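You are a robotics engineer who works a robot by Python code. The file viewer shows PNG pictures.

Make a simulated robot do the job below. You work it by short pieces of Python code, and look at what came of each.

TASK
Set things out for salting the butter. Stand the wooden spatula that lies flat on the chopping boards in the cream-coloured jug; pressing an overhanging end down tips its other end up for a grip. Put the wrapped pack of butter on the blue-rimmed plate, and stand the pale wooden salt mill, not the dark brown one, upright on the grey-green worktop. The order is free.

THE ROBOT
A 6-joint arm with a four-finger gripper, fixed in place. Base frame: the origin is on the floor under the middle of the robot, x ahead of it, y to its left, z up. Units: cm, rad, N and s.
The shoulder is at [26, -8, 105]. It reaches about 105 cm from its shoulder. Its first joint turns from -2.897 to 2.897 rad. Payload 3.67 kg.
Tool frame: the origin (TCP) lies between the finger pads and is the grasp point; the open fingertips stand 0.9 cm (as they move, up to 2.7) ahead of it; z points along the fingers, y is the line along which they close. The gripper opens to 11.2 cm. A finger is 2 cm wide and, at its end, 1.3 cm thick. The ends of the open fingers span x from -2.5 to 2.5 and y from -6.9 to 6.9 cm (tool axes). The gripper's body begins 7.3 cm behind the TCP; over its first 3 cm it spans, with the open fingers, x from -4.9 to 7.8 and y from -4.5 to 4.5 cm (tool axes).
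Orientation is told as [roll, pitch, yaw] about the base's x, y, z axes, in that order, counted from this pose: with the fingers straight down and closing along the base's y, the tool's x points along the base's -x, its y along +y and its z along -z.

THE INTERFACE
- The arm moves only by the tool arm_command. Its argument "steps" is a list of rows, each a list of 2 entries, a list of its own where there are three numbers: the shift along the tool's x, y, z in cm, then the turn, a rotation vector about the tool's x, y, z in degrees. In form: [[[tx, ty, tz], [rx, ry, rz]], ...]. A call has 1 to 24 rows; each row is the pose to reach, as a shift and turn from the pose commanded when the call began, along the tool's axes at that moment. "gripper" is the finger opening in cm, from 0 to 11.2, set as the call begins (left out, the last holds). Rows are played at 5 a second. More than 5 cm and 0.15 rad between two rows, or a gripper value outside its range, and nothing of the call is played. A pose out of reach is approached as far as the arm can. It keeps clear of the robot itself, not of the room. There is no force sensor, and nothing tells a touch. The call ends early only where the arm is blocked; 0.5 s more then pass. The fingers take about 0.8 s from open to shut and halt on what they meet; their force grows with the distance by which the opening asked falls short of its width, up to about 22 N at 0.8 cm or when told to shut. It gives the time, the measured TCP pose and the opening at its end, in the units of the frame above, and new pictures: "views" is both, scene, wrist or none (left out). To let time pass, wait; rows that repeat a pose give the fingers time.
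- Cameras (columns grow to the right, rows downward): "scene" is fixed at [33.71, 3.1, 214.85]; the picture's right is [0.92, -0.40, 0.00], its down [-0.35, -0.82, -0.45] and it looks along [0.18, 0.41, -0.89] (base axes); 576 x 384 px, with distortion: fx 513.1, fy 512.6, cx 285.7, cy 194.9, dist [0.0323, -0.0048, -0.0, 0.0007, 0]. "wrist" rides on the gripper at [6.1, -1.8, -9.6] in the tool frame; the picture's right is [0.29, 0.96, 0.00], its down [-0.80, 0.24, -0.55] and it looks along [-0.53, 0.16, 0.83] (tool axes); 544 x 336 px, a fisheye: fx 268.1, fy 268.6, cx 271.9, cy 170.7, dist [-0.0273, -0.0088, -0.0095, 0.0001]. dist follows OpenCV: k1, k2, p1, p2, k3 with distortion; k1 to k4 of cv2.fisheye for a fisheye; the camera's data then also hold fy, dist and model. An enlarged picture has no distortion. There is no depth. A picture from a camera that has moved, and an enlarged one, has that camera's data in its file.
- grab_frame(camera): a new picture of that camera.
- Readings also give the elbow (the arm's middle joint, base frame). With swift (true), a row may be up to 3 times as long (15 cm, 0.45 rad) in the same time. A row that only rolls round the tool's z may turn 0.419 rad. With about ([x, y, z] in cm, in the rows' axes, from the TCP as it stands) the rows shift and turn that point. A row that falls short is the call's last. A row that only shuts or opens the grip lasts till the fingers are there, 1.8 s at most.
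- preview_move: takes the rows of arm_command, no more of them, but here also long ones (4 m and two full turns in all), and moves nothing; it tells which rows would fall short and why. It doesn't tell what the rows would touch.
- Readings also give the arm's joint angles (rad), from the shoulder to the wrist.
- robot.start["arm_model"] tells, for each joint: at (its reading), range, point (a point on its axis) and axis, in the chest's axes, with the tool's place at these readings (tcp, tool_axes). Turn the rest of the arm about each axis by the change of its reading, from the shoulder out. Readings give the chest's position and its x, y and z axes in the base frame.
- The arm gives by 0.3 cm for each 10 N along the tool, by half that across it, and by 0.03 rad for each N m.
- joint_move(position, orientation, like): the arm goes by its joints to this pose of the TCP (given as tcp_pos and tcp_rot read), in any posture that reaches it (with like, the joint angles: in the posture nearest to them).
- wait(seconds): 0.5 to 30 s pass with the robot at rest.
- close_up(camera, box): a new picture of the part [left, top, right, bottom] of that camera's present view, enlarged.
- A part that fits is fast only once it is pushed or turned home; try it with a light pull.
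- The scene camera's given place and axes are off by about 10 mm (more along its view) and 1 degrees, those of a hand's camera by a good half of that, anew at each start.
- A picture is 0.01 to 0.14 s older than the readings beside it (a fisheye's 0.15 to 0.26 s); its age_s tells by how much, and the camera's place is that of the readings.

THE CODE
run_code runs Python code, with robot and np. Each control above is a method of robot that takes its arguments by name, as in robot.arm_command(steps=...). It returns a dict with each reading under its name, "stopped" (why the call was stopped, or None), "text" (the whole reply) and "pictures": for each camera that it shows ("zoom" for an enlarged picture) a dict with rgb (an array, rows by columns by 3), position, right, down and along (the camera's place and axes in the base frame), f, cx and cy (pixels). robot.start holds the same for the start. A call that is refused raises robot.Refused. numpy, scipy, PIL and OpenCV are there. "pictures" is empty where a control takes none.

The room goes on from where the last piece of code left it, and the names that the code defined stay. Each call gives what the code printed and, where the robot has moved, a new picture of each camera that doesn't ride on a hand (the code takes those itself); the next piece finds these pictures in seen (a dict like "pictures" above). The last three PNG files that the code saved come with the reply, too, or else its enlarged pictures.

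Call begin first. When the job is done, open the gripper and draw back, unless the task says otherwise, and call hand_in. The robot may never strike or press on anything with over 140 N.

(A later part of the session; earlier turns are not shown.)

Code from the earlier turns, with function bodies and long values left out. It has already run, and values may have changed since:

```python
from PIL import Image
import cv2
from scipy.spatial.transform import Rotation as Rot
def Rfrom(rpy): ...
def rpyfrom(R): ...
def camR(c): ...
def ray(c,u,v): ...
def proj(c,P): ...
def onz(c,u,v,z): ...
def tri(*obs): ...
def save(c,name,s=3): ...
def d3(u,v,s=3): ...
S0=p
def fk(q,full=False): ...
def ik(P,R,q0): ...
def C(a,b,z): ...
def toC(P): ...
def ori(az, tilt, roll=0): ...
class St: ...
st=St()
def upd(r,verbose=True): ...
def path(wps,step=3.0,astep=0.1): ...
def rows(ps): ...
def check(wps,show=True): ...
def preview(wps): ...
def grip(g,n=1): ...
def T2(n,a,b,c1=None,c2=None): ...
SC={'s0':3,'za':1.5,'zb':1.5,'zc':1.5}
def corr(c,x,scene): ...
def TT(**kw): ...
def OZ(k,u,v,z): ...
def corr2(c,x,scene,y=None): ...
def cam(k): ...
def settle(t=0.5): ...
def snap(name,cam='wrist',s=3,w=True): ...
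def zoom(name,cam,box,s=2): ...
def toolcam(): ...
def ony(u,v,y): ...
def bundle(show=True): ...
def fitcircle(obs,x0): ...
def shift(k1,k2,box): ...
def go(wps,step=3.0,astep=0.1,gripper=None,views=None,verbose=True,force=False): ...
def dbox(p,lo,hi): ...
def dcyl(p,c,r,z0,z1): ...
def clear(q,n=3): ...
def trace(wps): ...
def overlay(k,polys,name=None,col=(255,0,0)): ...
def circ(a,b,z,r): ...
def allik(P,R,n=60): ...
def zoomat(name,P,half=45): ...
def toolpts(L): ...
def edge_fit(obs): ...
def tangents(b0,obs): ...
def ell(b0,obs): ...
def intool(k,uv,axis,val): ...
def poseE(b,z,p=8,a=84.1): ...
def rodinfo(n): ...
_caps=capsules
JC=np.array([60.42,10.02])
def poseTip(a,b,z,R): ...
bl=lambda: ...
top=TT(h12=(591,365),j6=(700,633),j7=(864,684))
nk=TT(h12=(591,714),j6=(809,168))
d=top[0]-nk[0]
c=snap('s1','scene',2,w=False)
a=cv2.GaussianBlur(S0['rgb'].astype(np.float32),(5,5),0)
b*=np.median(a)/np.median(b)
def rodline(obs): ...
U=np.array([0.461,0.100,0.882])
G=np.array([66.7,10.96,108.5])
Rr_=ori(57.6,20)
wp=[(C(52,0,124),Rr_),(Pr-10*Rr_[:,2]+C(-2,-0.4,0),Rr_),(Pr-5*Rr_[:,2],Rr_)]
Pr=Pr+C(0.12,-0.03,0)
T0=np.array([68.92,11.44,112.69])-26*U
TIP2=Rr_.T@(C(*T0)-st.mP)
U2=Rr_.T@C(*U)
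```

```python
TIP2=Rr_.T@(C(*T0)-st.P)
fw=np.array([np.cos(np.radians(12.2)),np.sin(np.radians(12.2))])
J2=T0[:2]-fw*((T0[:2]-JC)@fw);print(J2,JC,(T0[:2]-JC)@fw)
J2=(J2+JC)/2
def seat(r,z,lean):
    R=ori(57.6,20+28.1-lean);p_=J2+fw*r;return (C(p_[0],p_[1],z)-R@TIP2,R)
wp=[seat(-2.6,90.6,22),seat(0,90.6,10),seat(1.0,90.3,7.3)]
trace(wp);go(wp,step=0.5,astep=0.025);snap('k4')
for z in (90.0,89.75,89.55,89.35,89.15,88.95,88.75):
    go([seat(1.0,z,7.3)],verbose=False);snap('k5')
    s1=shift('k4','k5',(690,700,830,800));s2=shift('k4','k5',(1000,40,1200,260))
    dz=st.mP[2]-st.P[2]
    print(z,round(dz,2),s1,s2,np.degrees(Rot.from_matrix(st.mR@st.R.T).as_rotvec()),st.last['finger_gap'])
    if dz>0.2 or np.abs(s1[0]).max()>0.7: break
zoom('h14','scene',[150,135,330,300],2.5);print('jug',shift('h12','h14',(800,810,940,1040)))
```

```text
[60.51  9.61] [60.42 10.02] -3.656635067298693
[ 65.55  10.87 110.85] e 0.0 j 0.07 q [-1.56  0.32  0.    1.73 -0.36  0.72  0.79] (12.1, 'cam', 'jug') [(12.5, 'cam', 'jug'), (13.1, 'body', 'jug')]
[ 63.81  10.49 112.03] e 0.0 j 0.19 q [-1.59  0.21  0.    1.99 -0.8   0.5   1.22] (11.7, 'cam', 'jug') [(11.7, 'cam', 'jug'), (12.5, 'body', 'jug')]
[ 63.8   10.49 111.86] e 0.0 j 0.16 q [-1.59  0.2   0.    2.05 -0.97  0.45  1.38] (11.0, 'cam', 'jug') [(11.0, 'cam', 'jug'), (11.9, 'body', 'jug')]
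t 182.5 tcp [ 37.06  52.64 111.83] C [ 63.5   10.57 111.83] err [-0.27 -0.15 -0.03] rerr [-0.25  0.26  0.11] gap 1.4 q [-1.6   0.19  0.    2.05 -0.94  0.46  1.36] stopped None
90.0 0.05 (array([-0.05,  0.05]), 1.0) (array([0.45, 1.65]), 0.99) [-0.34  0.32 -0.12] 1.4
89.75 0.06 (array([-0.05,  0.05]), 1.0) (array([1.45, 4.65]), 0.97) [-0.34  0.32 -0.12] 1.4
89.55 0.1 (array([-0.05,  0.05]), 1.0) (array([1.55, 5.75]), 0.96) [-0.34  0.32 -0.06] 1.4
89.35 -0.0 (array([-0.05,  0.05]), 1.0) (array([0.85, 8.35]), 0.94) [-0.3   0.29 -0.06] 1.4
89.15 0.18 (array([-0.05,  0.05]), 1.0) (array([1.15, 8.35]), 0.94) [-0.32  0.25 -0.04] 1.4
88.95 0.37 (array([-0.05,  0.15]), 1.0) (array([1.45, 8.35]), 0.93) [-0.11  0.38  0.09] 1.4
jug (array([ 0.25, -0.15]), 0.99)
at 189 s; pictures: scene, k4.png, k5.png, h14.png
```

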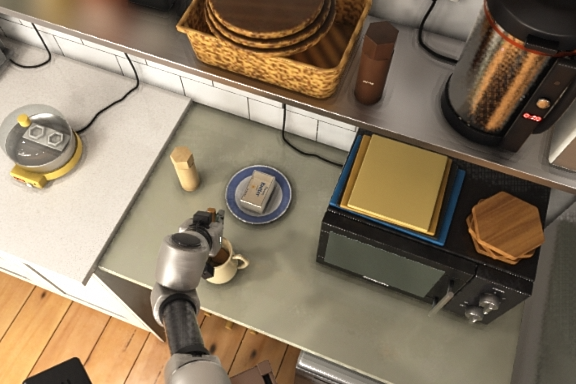

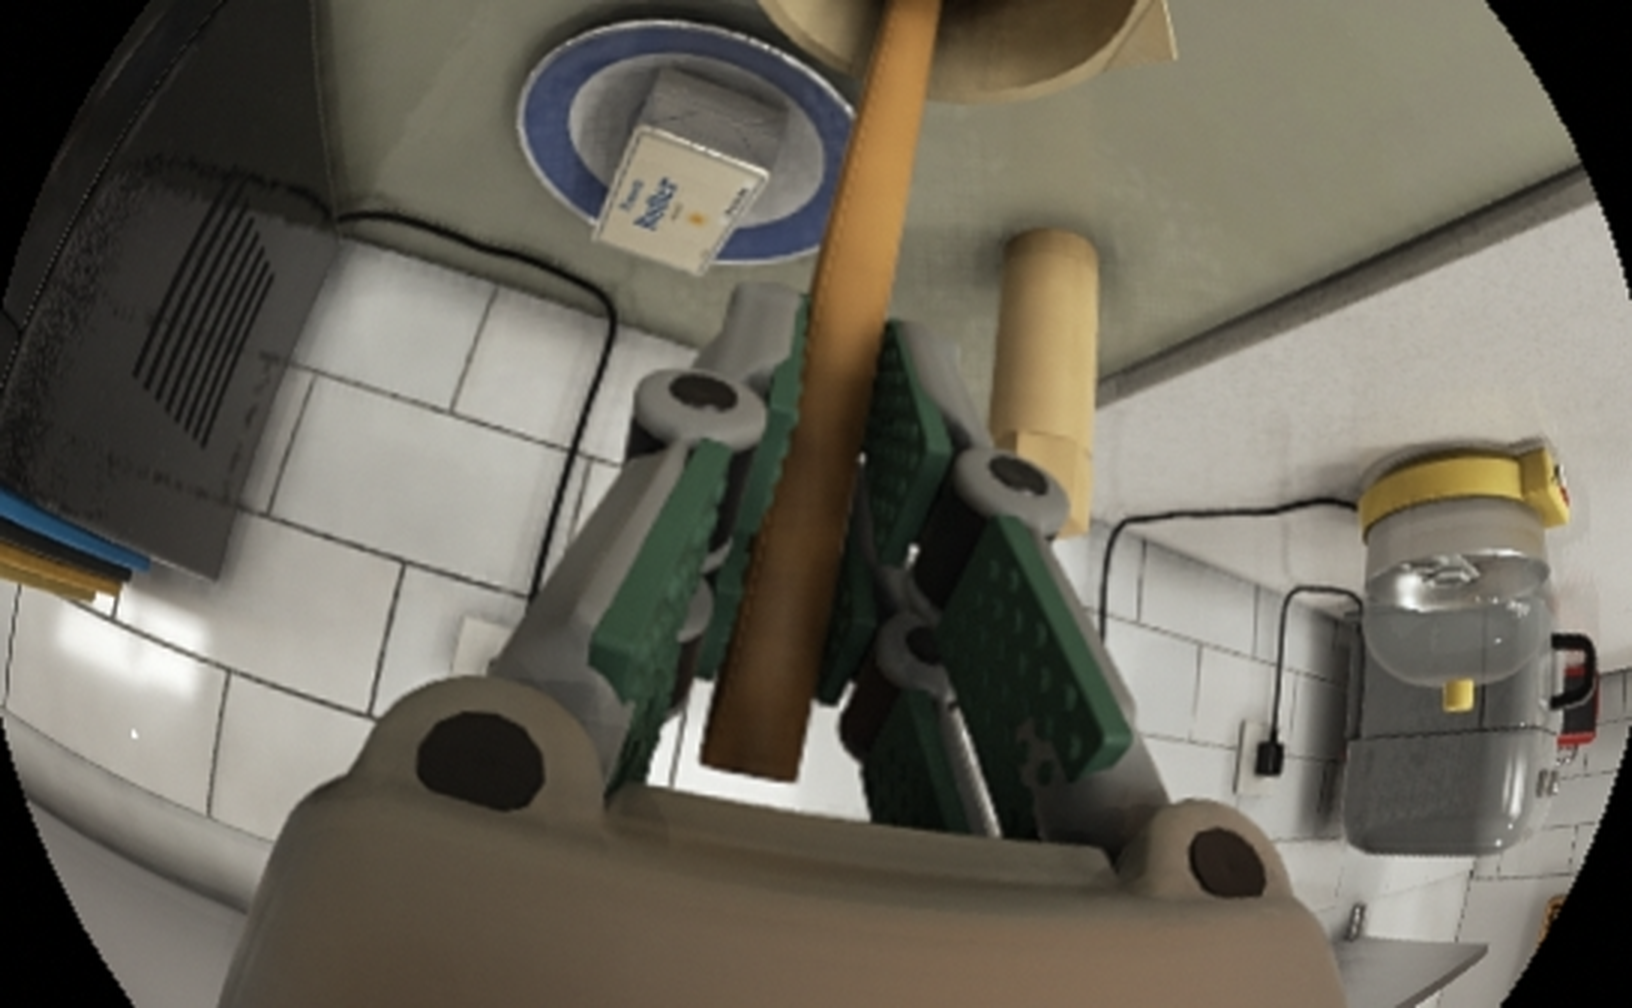

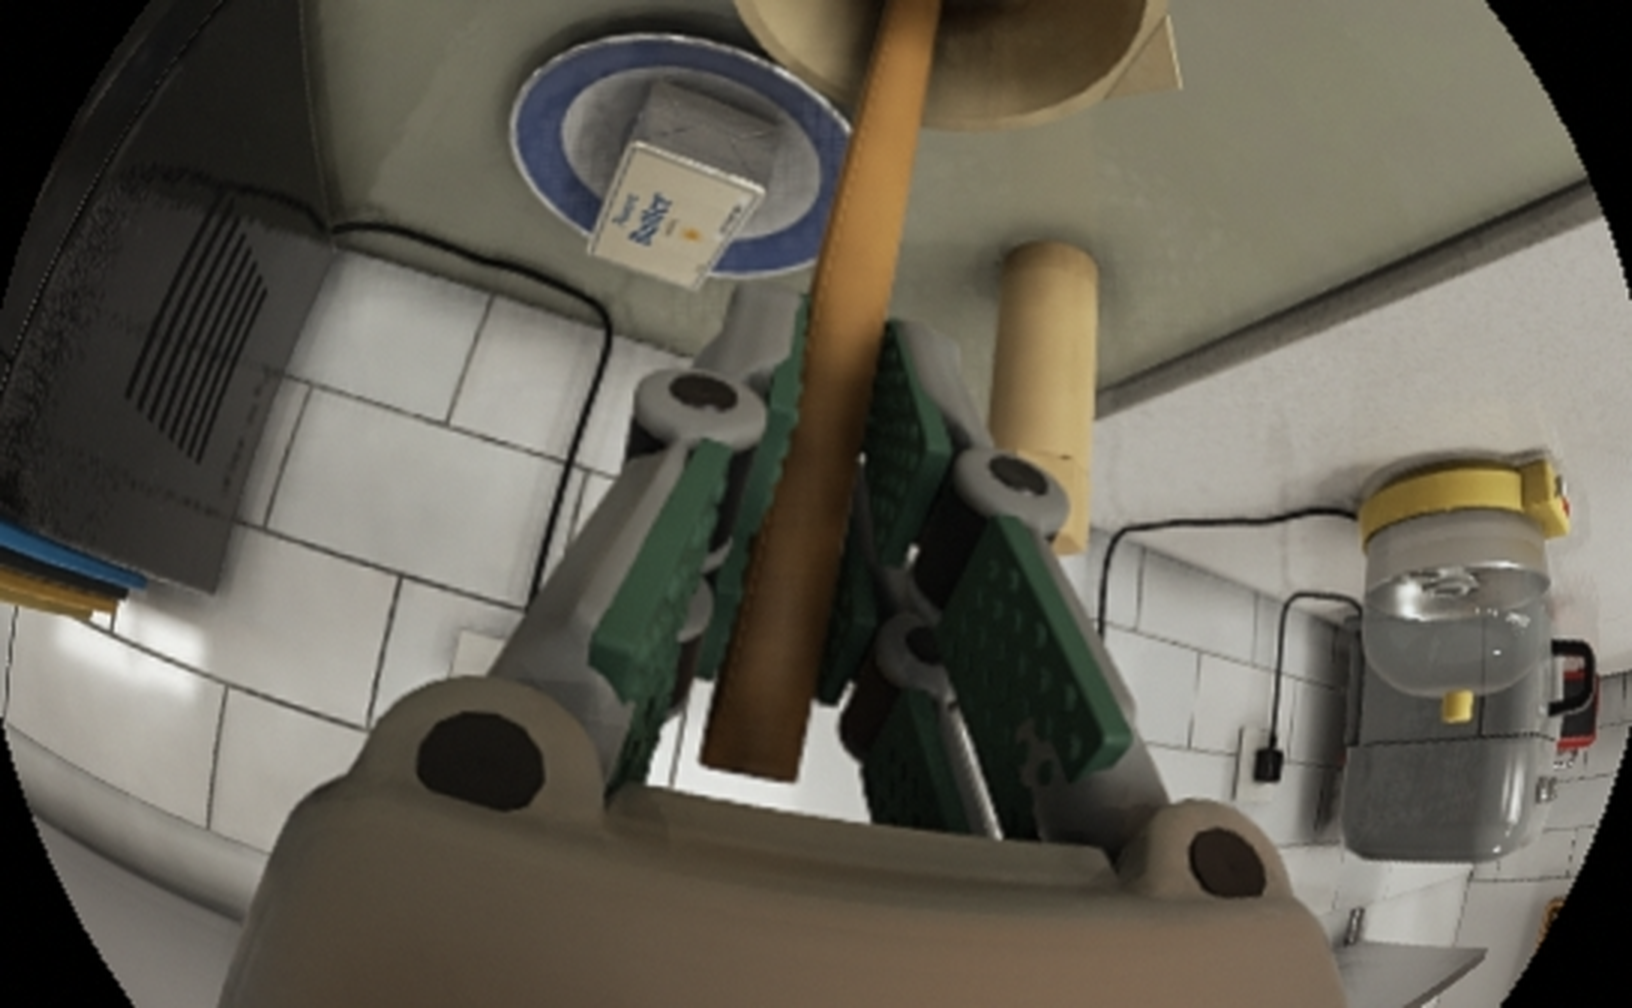

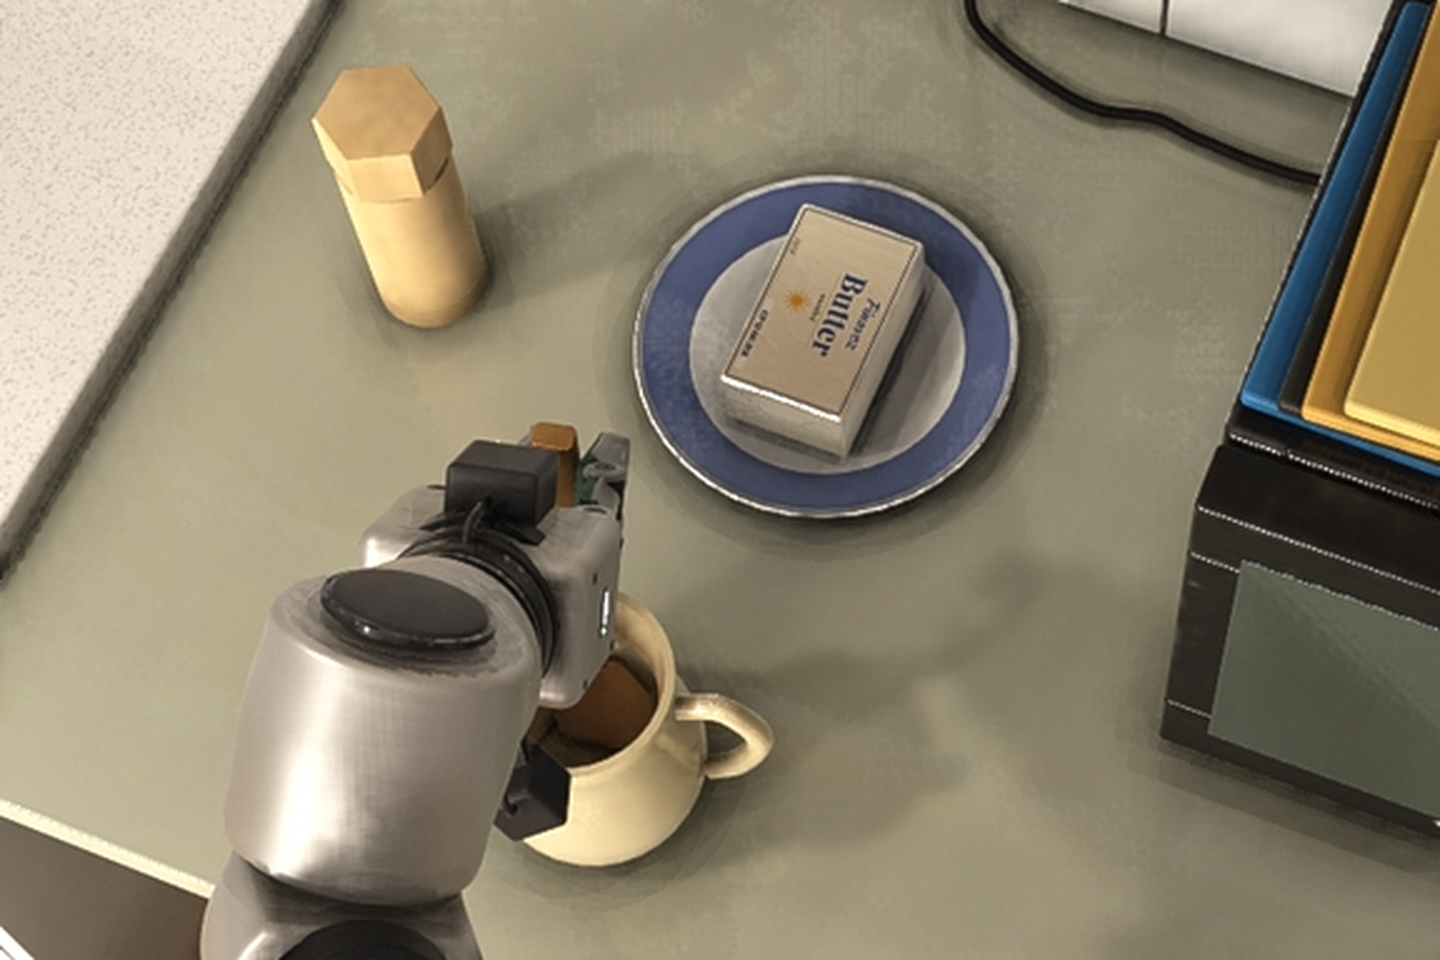

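```python
go([seat(1.0,89.3,7.3),seat(1.0,89.3,8.1)],step=0.15,astep=0.007)
grip(1.9,3);settle(1.5);snap('k6');zoom('h15','scene',[150,135,330,300],2.5);
```

```text
t 190.6 tcp [ 37.35  52.82 110.91] C [ 63.83  10.49 110.91] err [-0.14 -0.22  0.08] rerr [ 0.14  0.23 -0.03] gap 1.4 q [-1.59  0.21  0.    2.06 -0.96  0.44  1.38] stopped None
t 191.6 tcp [ 37.3   52.94 110.84] C [ 63.88  10.61 110.84] err [-0.19 -0.1   0.01] rerr [ 0.04  0.18 -0.04] gap 1.86 q [-1.59  0.21  0.    2.05 -0.96  0.45  1.38] stopped None
at 194 s; pictures: scene, k6.png, h15.png
```

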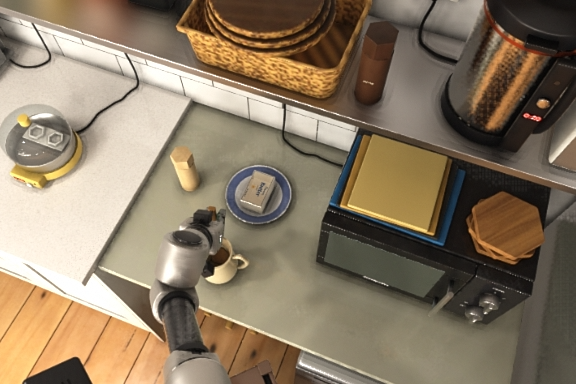

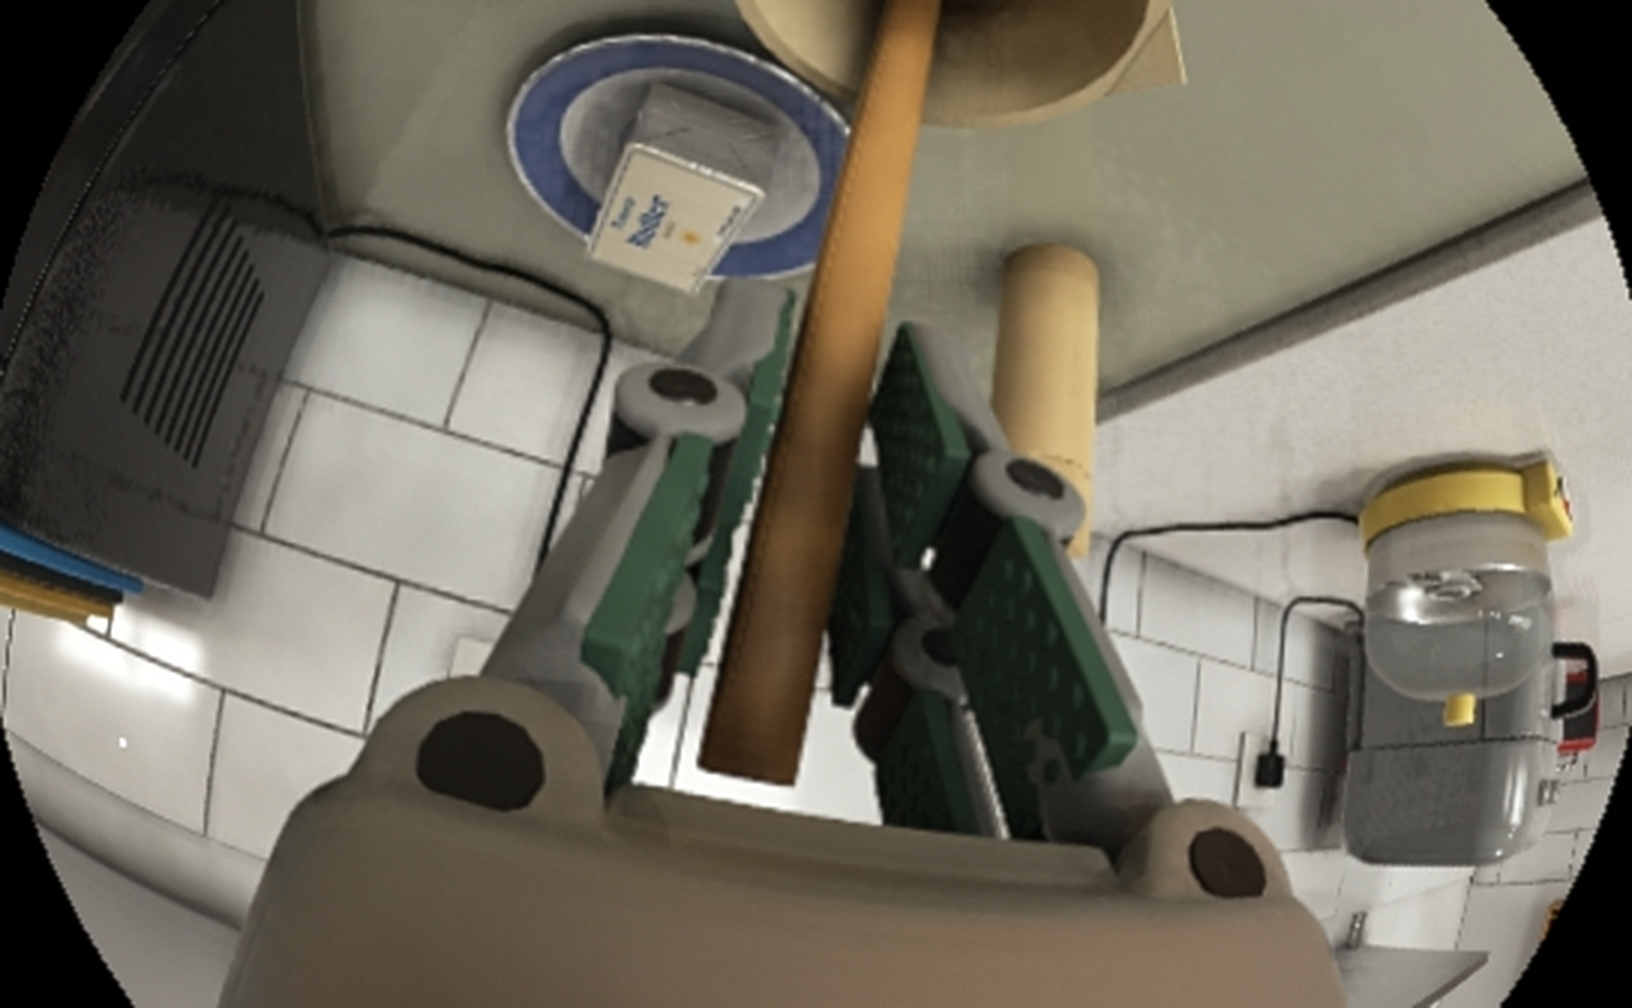

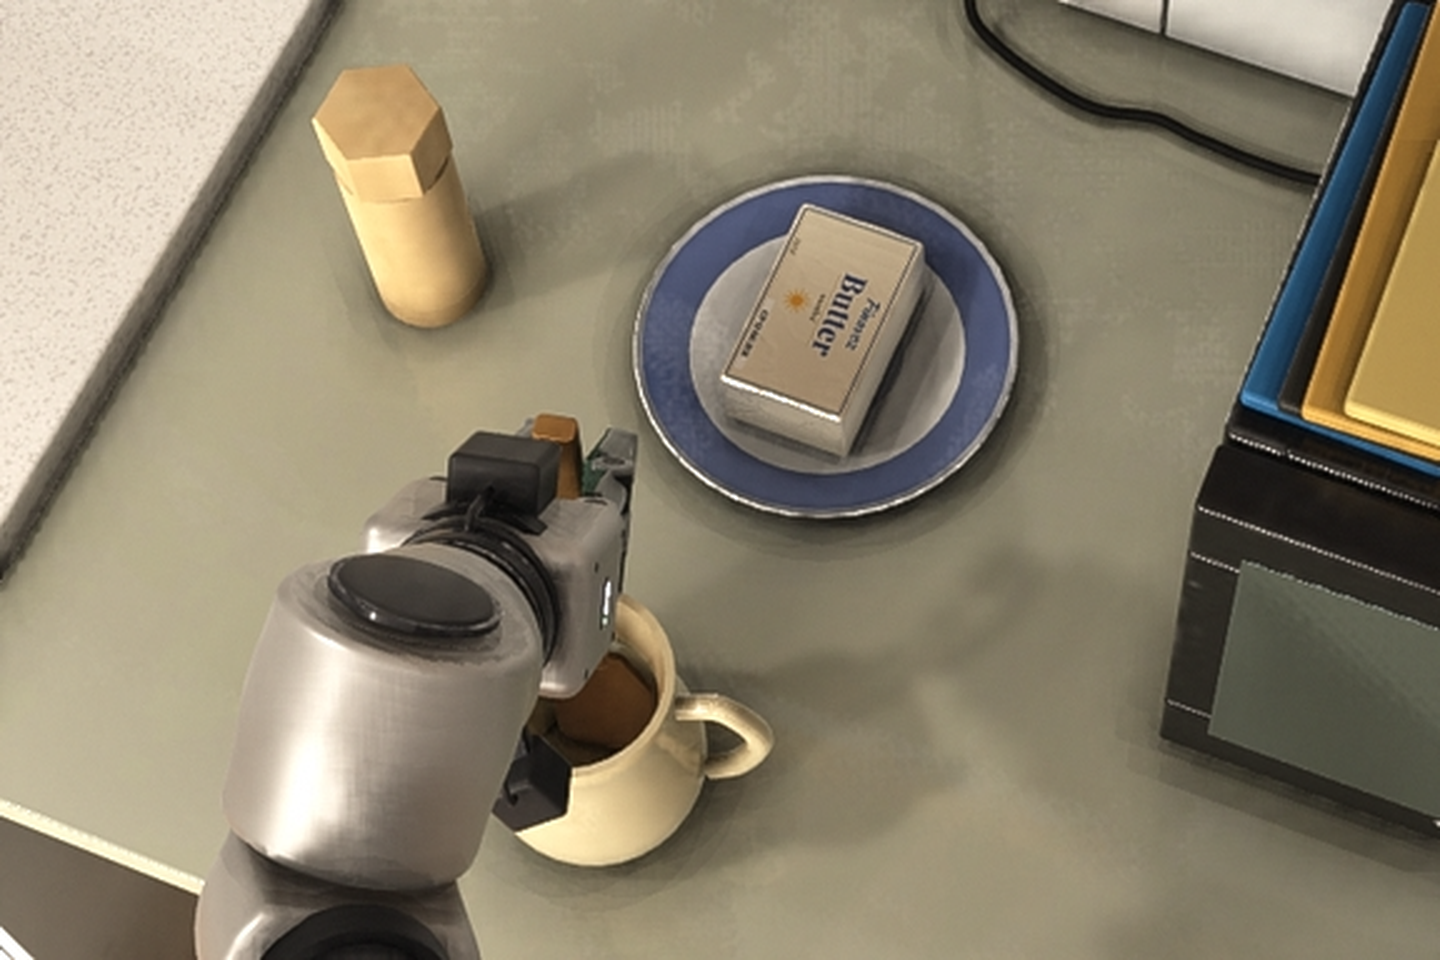

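```python
grip(6.0)
Pk,Rk=st.P.copy(),st.R.copy()
go([(Pk-6*Rk[:,2]+C(-2,-0.4,0),Rk),(Pk-11*Rk[:,2]+C(-3,-0.6,0),Rk)],step=1.5)
wp=[(C(48,-8,122),ori(70,25))];trace(wp);go(wp,gripper=11.2);snap('k7')
zoom('h16','scene',[150,135,330,300],2.5)
go([(C(42,-25,130),ori(45,15))]);settle(25)
zoom('h17','scene',[150,135,330,300],2.5)
print('spatula',shift('h16','h17',(600,460,740,640)),'jug',shift('h12','h17',(800,810,940,1040)))
```

```text
t 194.6 tcp [ 37.27  52.86 110.82] C [ 63.81  10.58 110.82] err [-0.22 -0.18 -0.01] rerr [-0.2   0.02  0.02] gap 6.05 q [-1.59  0.21  0.    2.05 -0.95  0.45  1.37] stopped None
t 197.5 tcp [ 31.92  44.31 119.2 ] C [ 53.96   8.38 119.2 ] err [-0.1  -0.21 -0.05] rerr [-0.15  0.1   0.04] gap 6.05 q [-1.75 -0.05  0.    2.11 -0.77  0.68  1.26] stopped None
[ 48.  -8. 122.] e 0.0 j 0.17 q [-1.45 -0.32  0.    2.1  -0.12  0.94  0.28] (23.2, 'body', 'jug') [(26.1, 'body', 'mw'), (26.4, 'hand', 'mw')]
t 199.3 tcp [ 39.25  28.41 122.09] C [ 47.79  -8.   122.09] err [-0.15 -0.15  0.09] rerr [0.18 0.05 0.24] gap 11.15 q [-1.47 -0.33  0.    2.11 -0.13  0.94  0.29] stopped None
t 202.0 tcp [ 47.21  12.17 129.94] C [ 41.81 -25.07 129.94] err [-0.08 -0.18 -0.06] rerr [-0.27 -0.04  0.2 ] gap 11.15 q [-1.06 -0.45  0.    1.93 -0.07  1.42  0.28] stopped None
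spatula (array([-0.05, -0.05]), 1.0) jug (array([ 0.25, -0.15]), 1.0)
at 227 s; pictures: scene, k7.png, h16.png, h17.png
```

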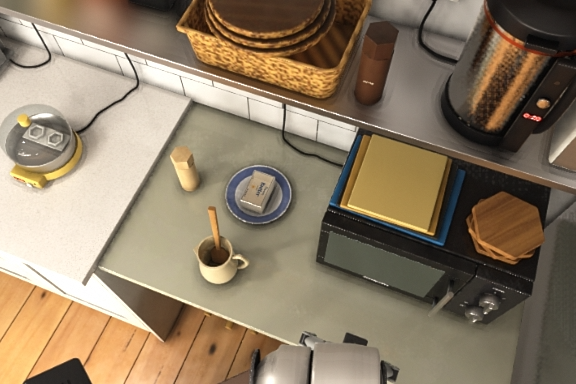

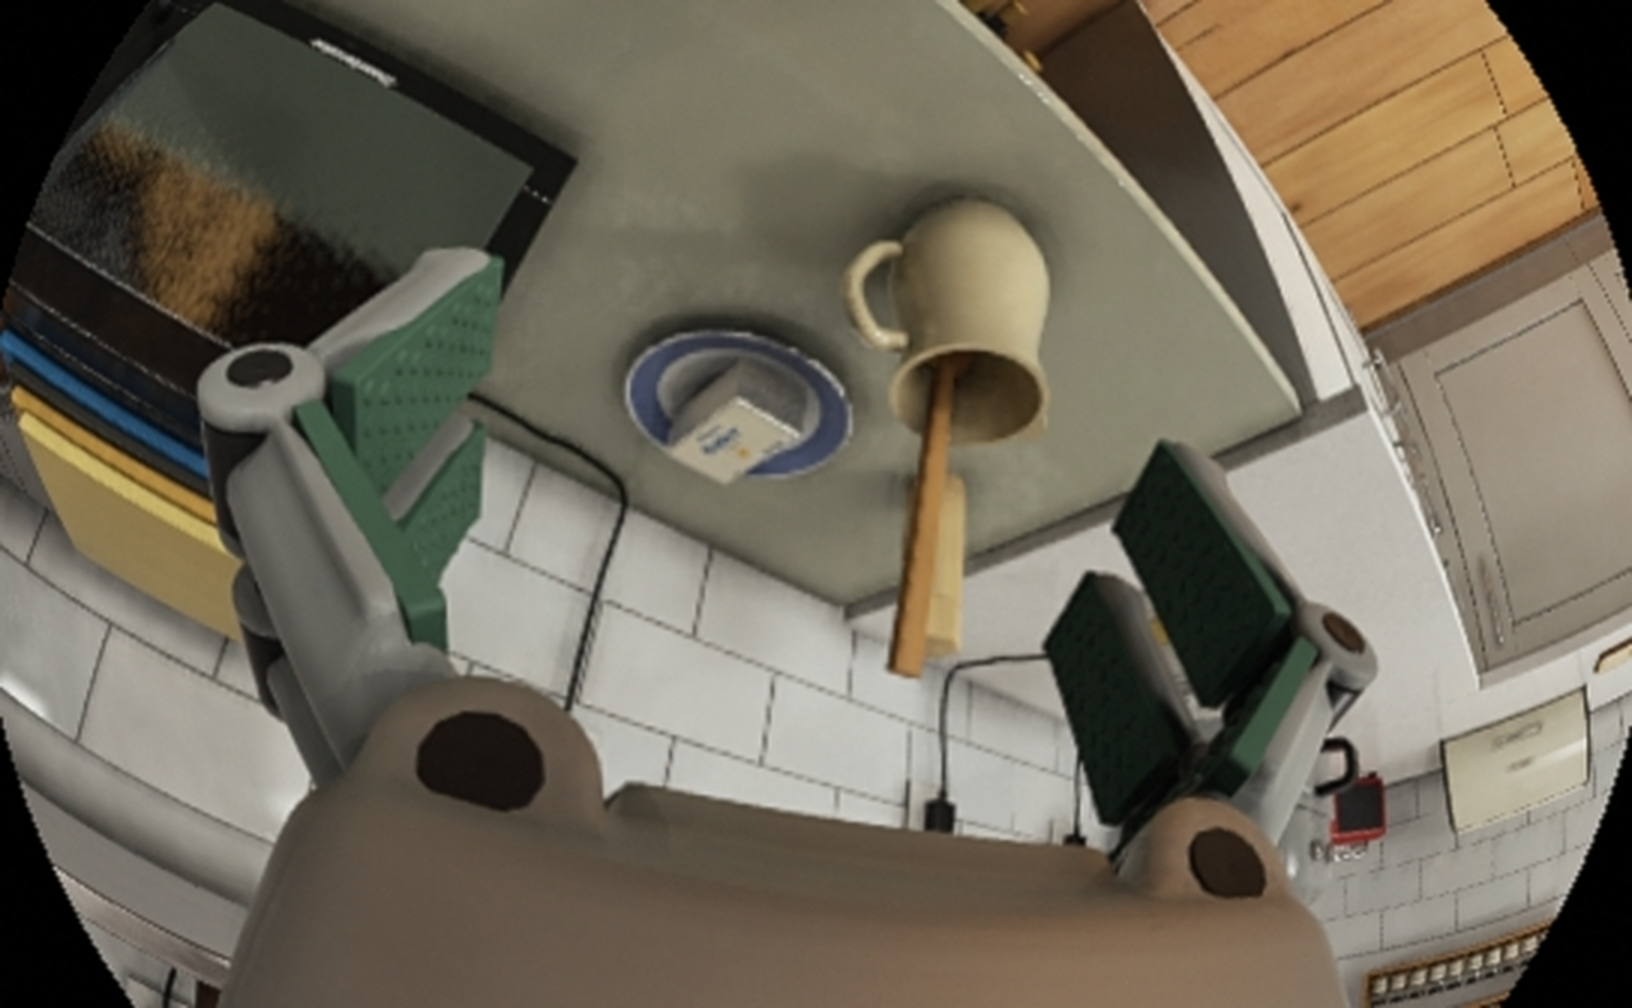

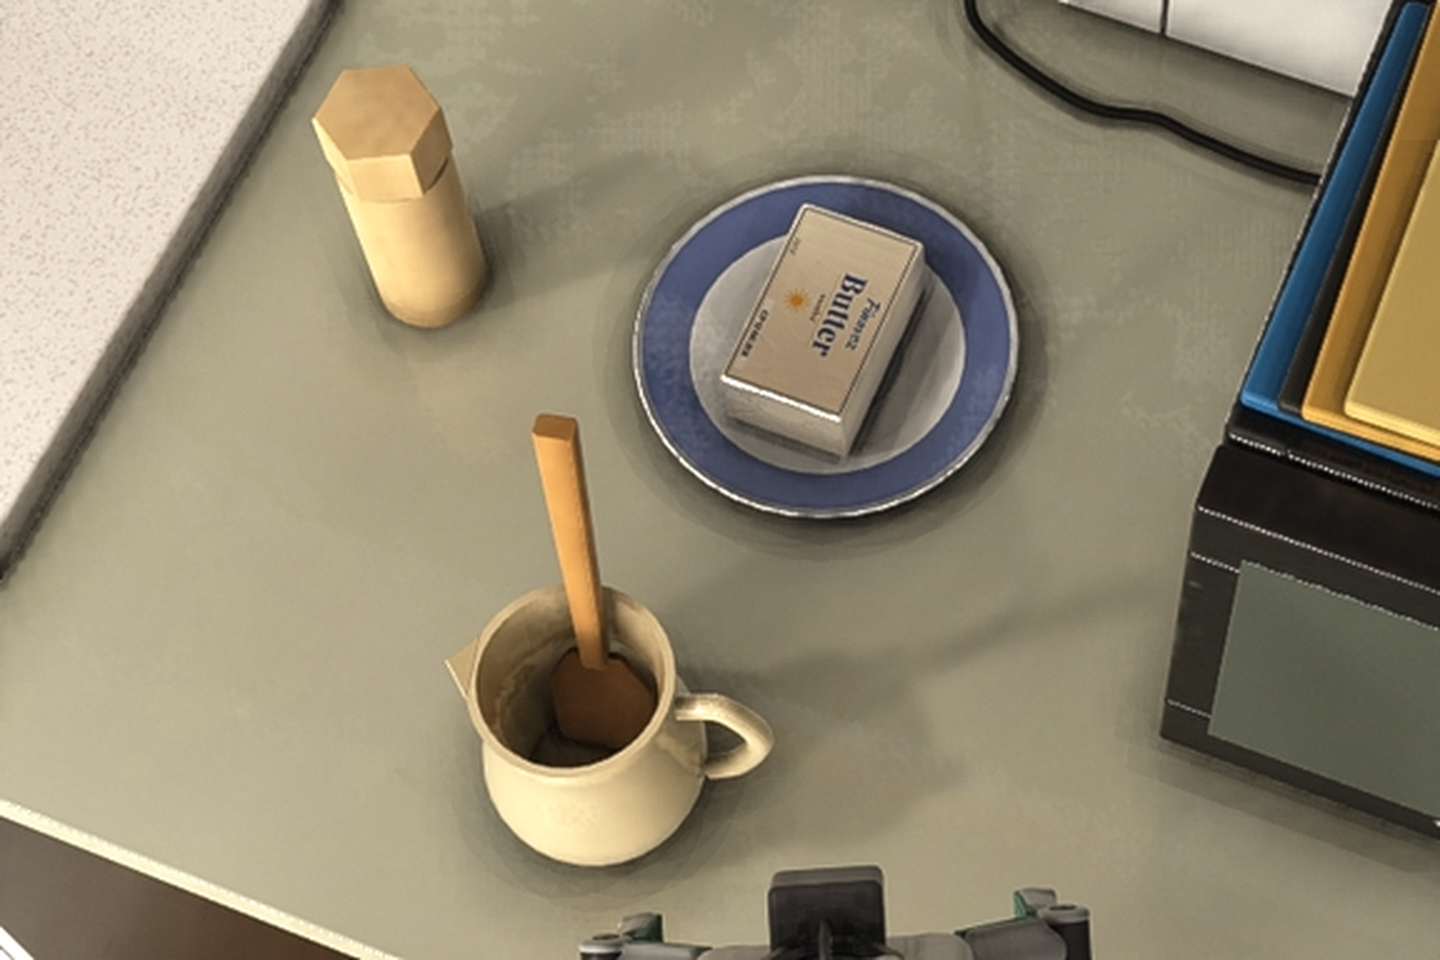

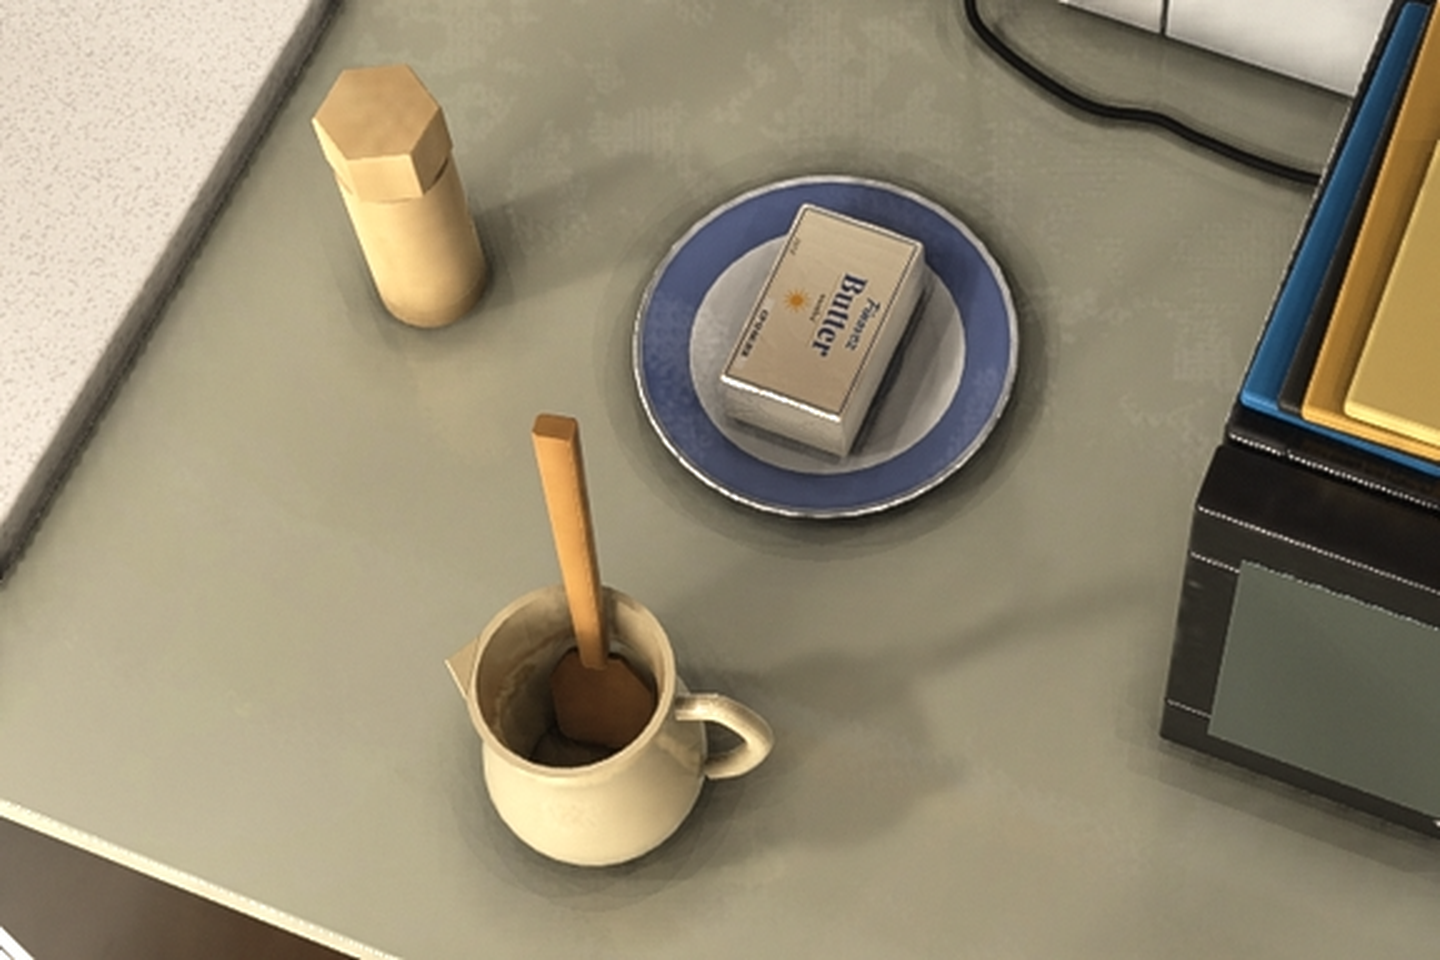

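Request:
hand_in()

```text
Handed in.
```

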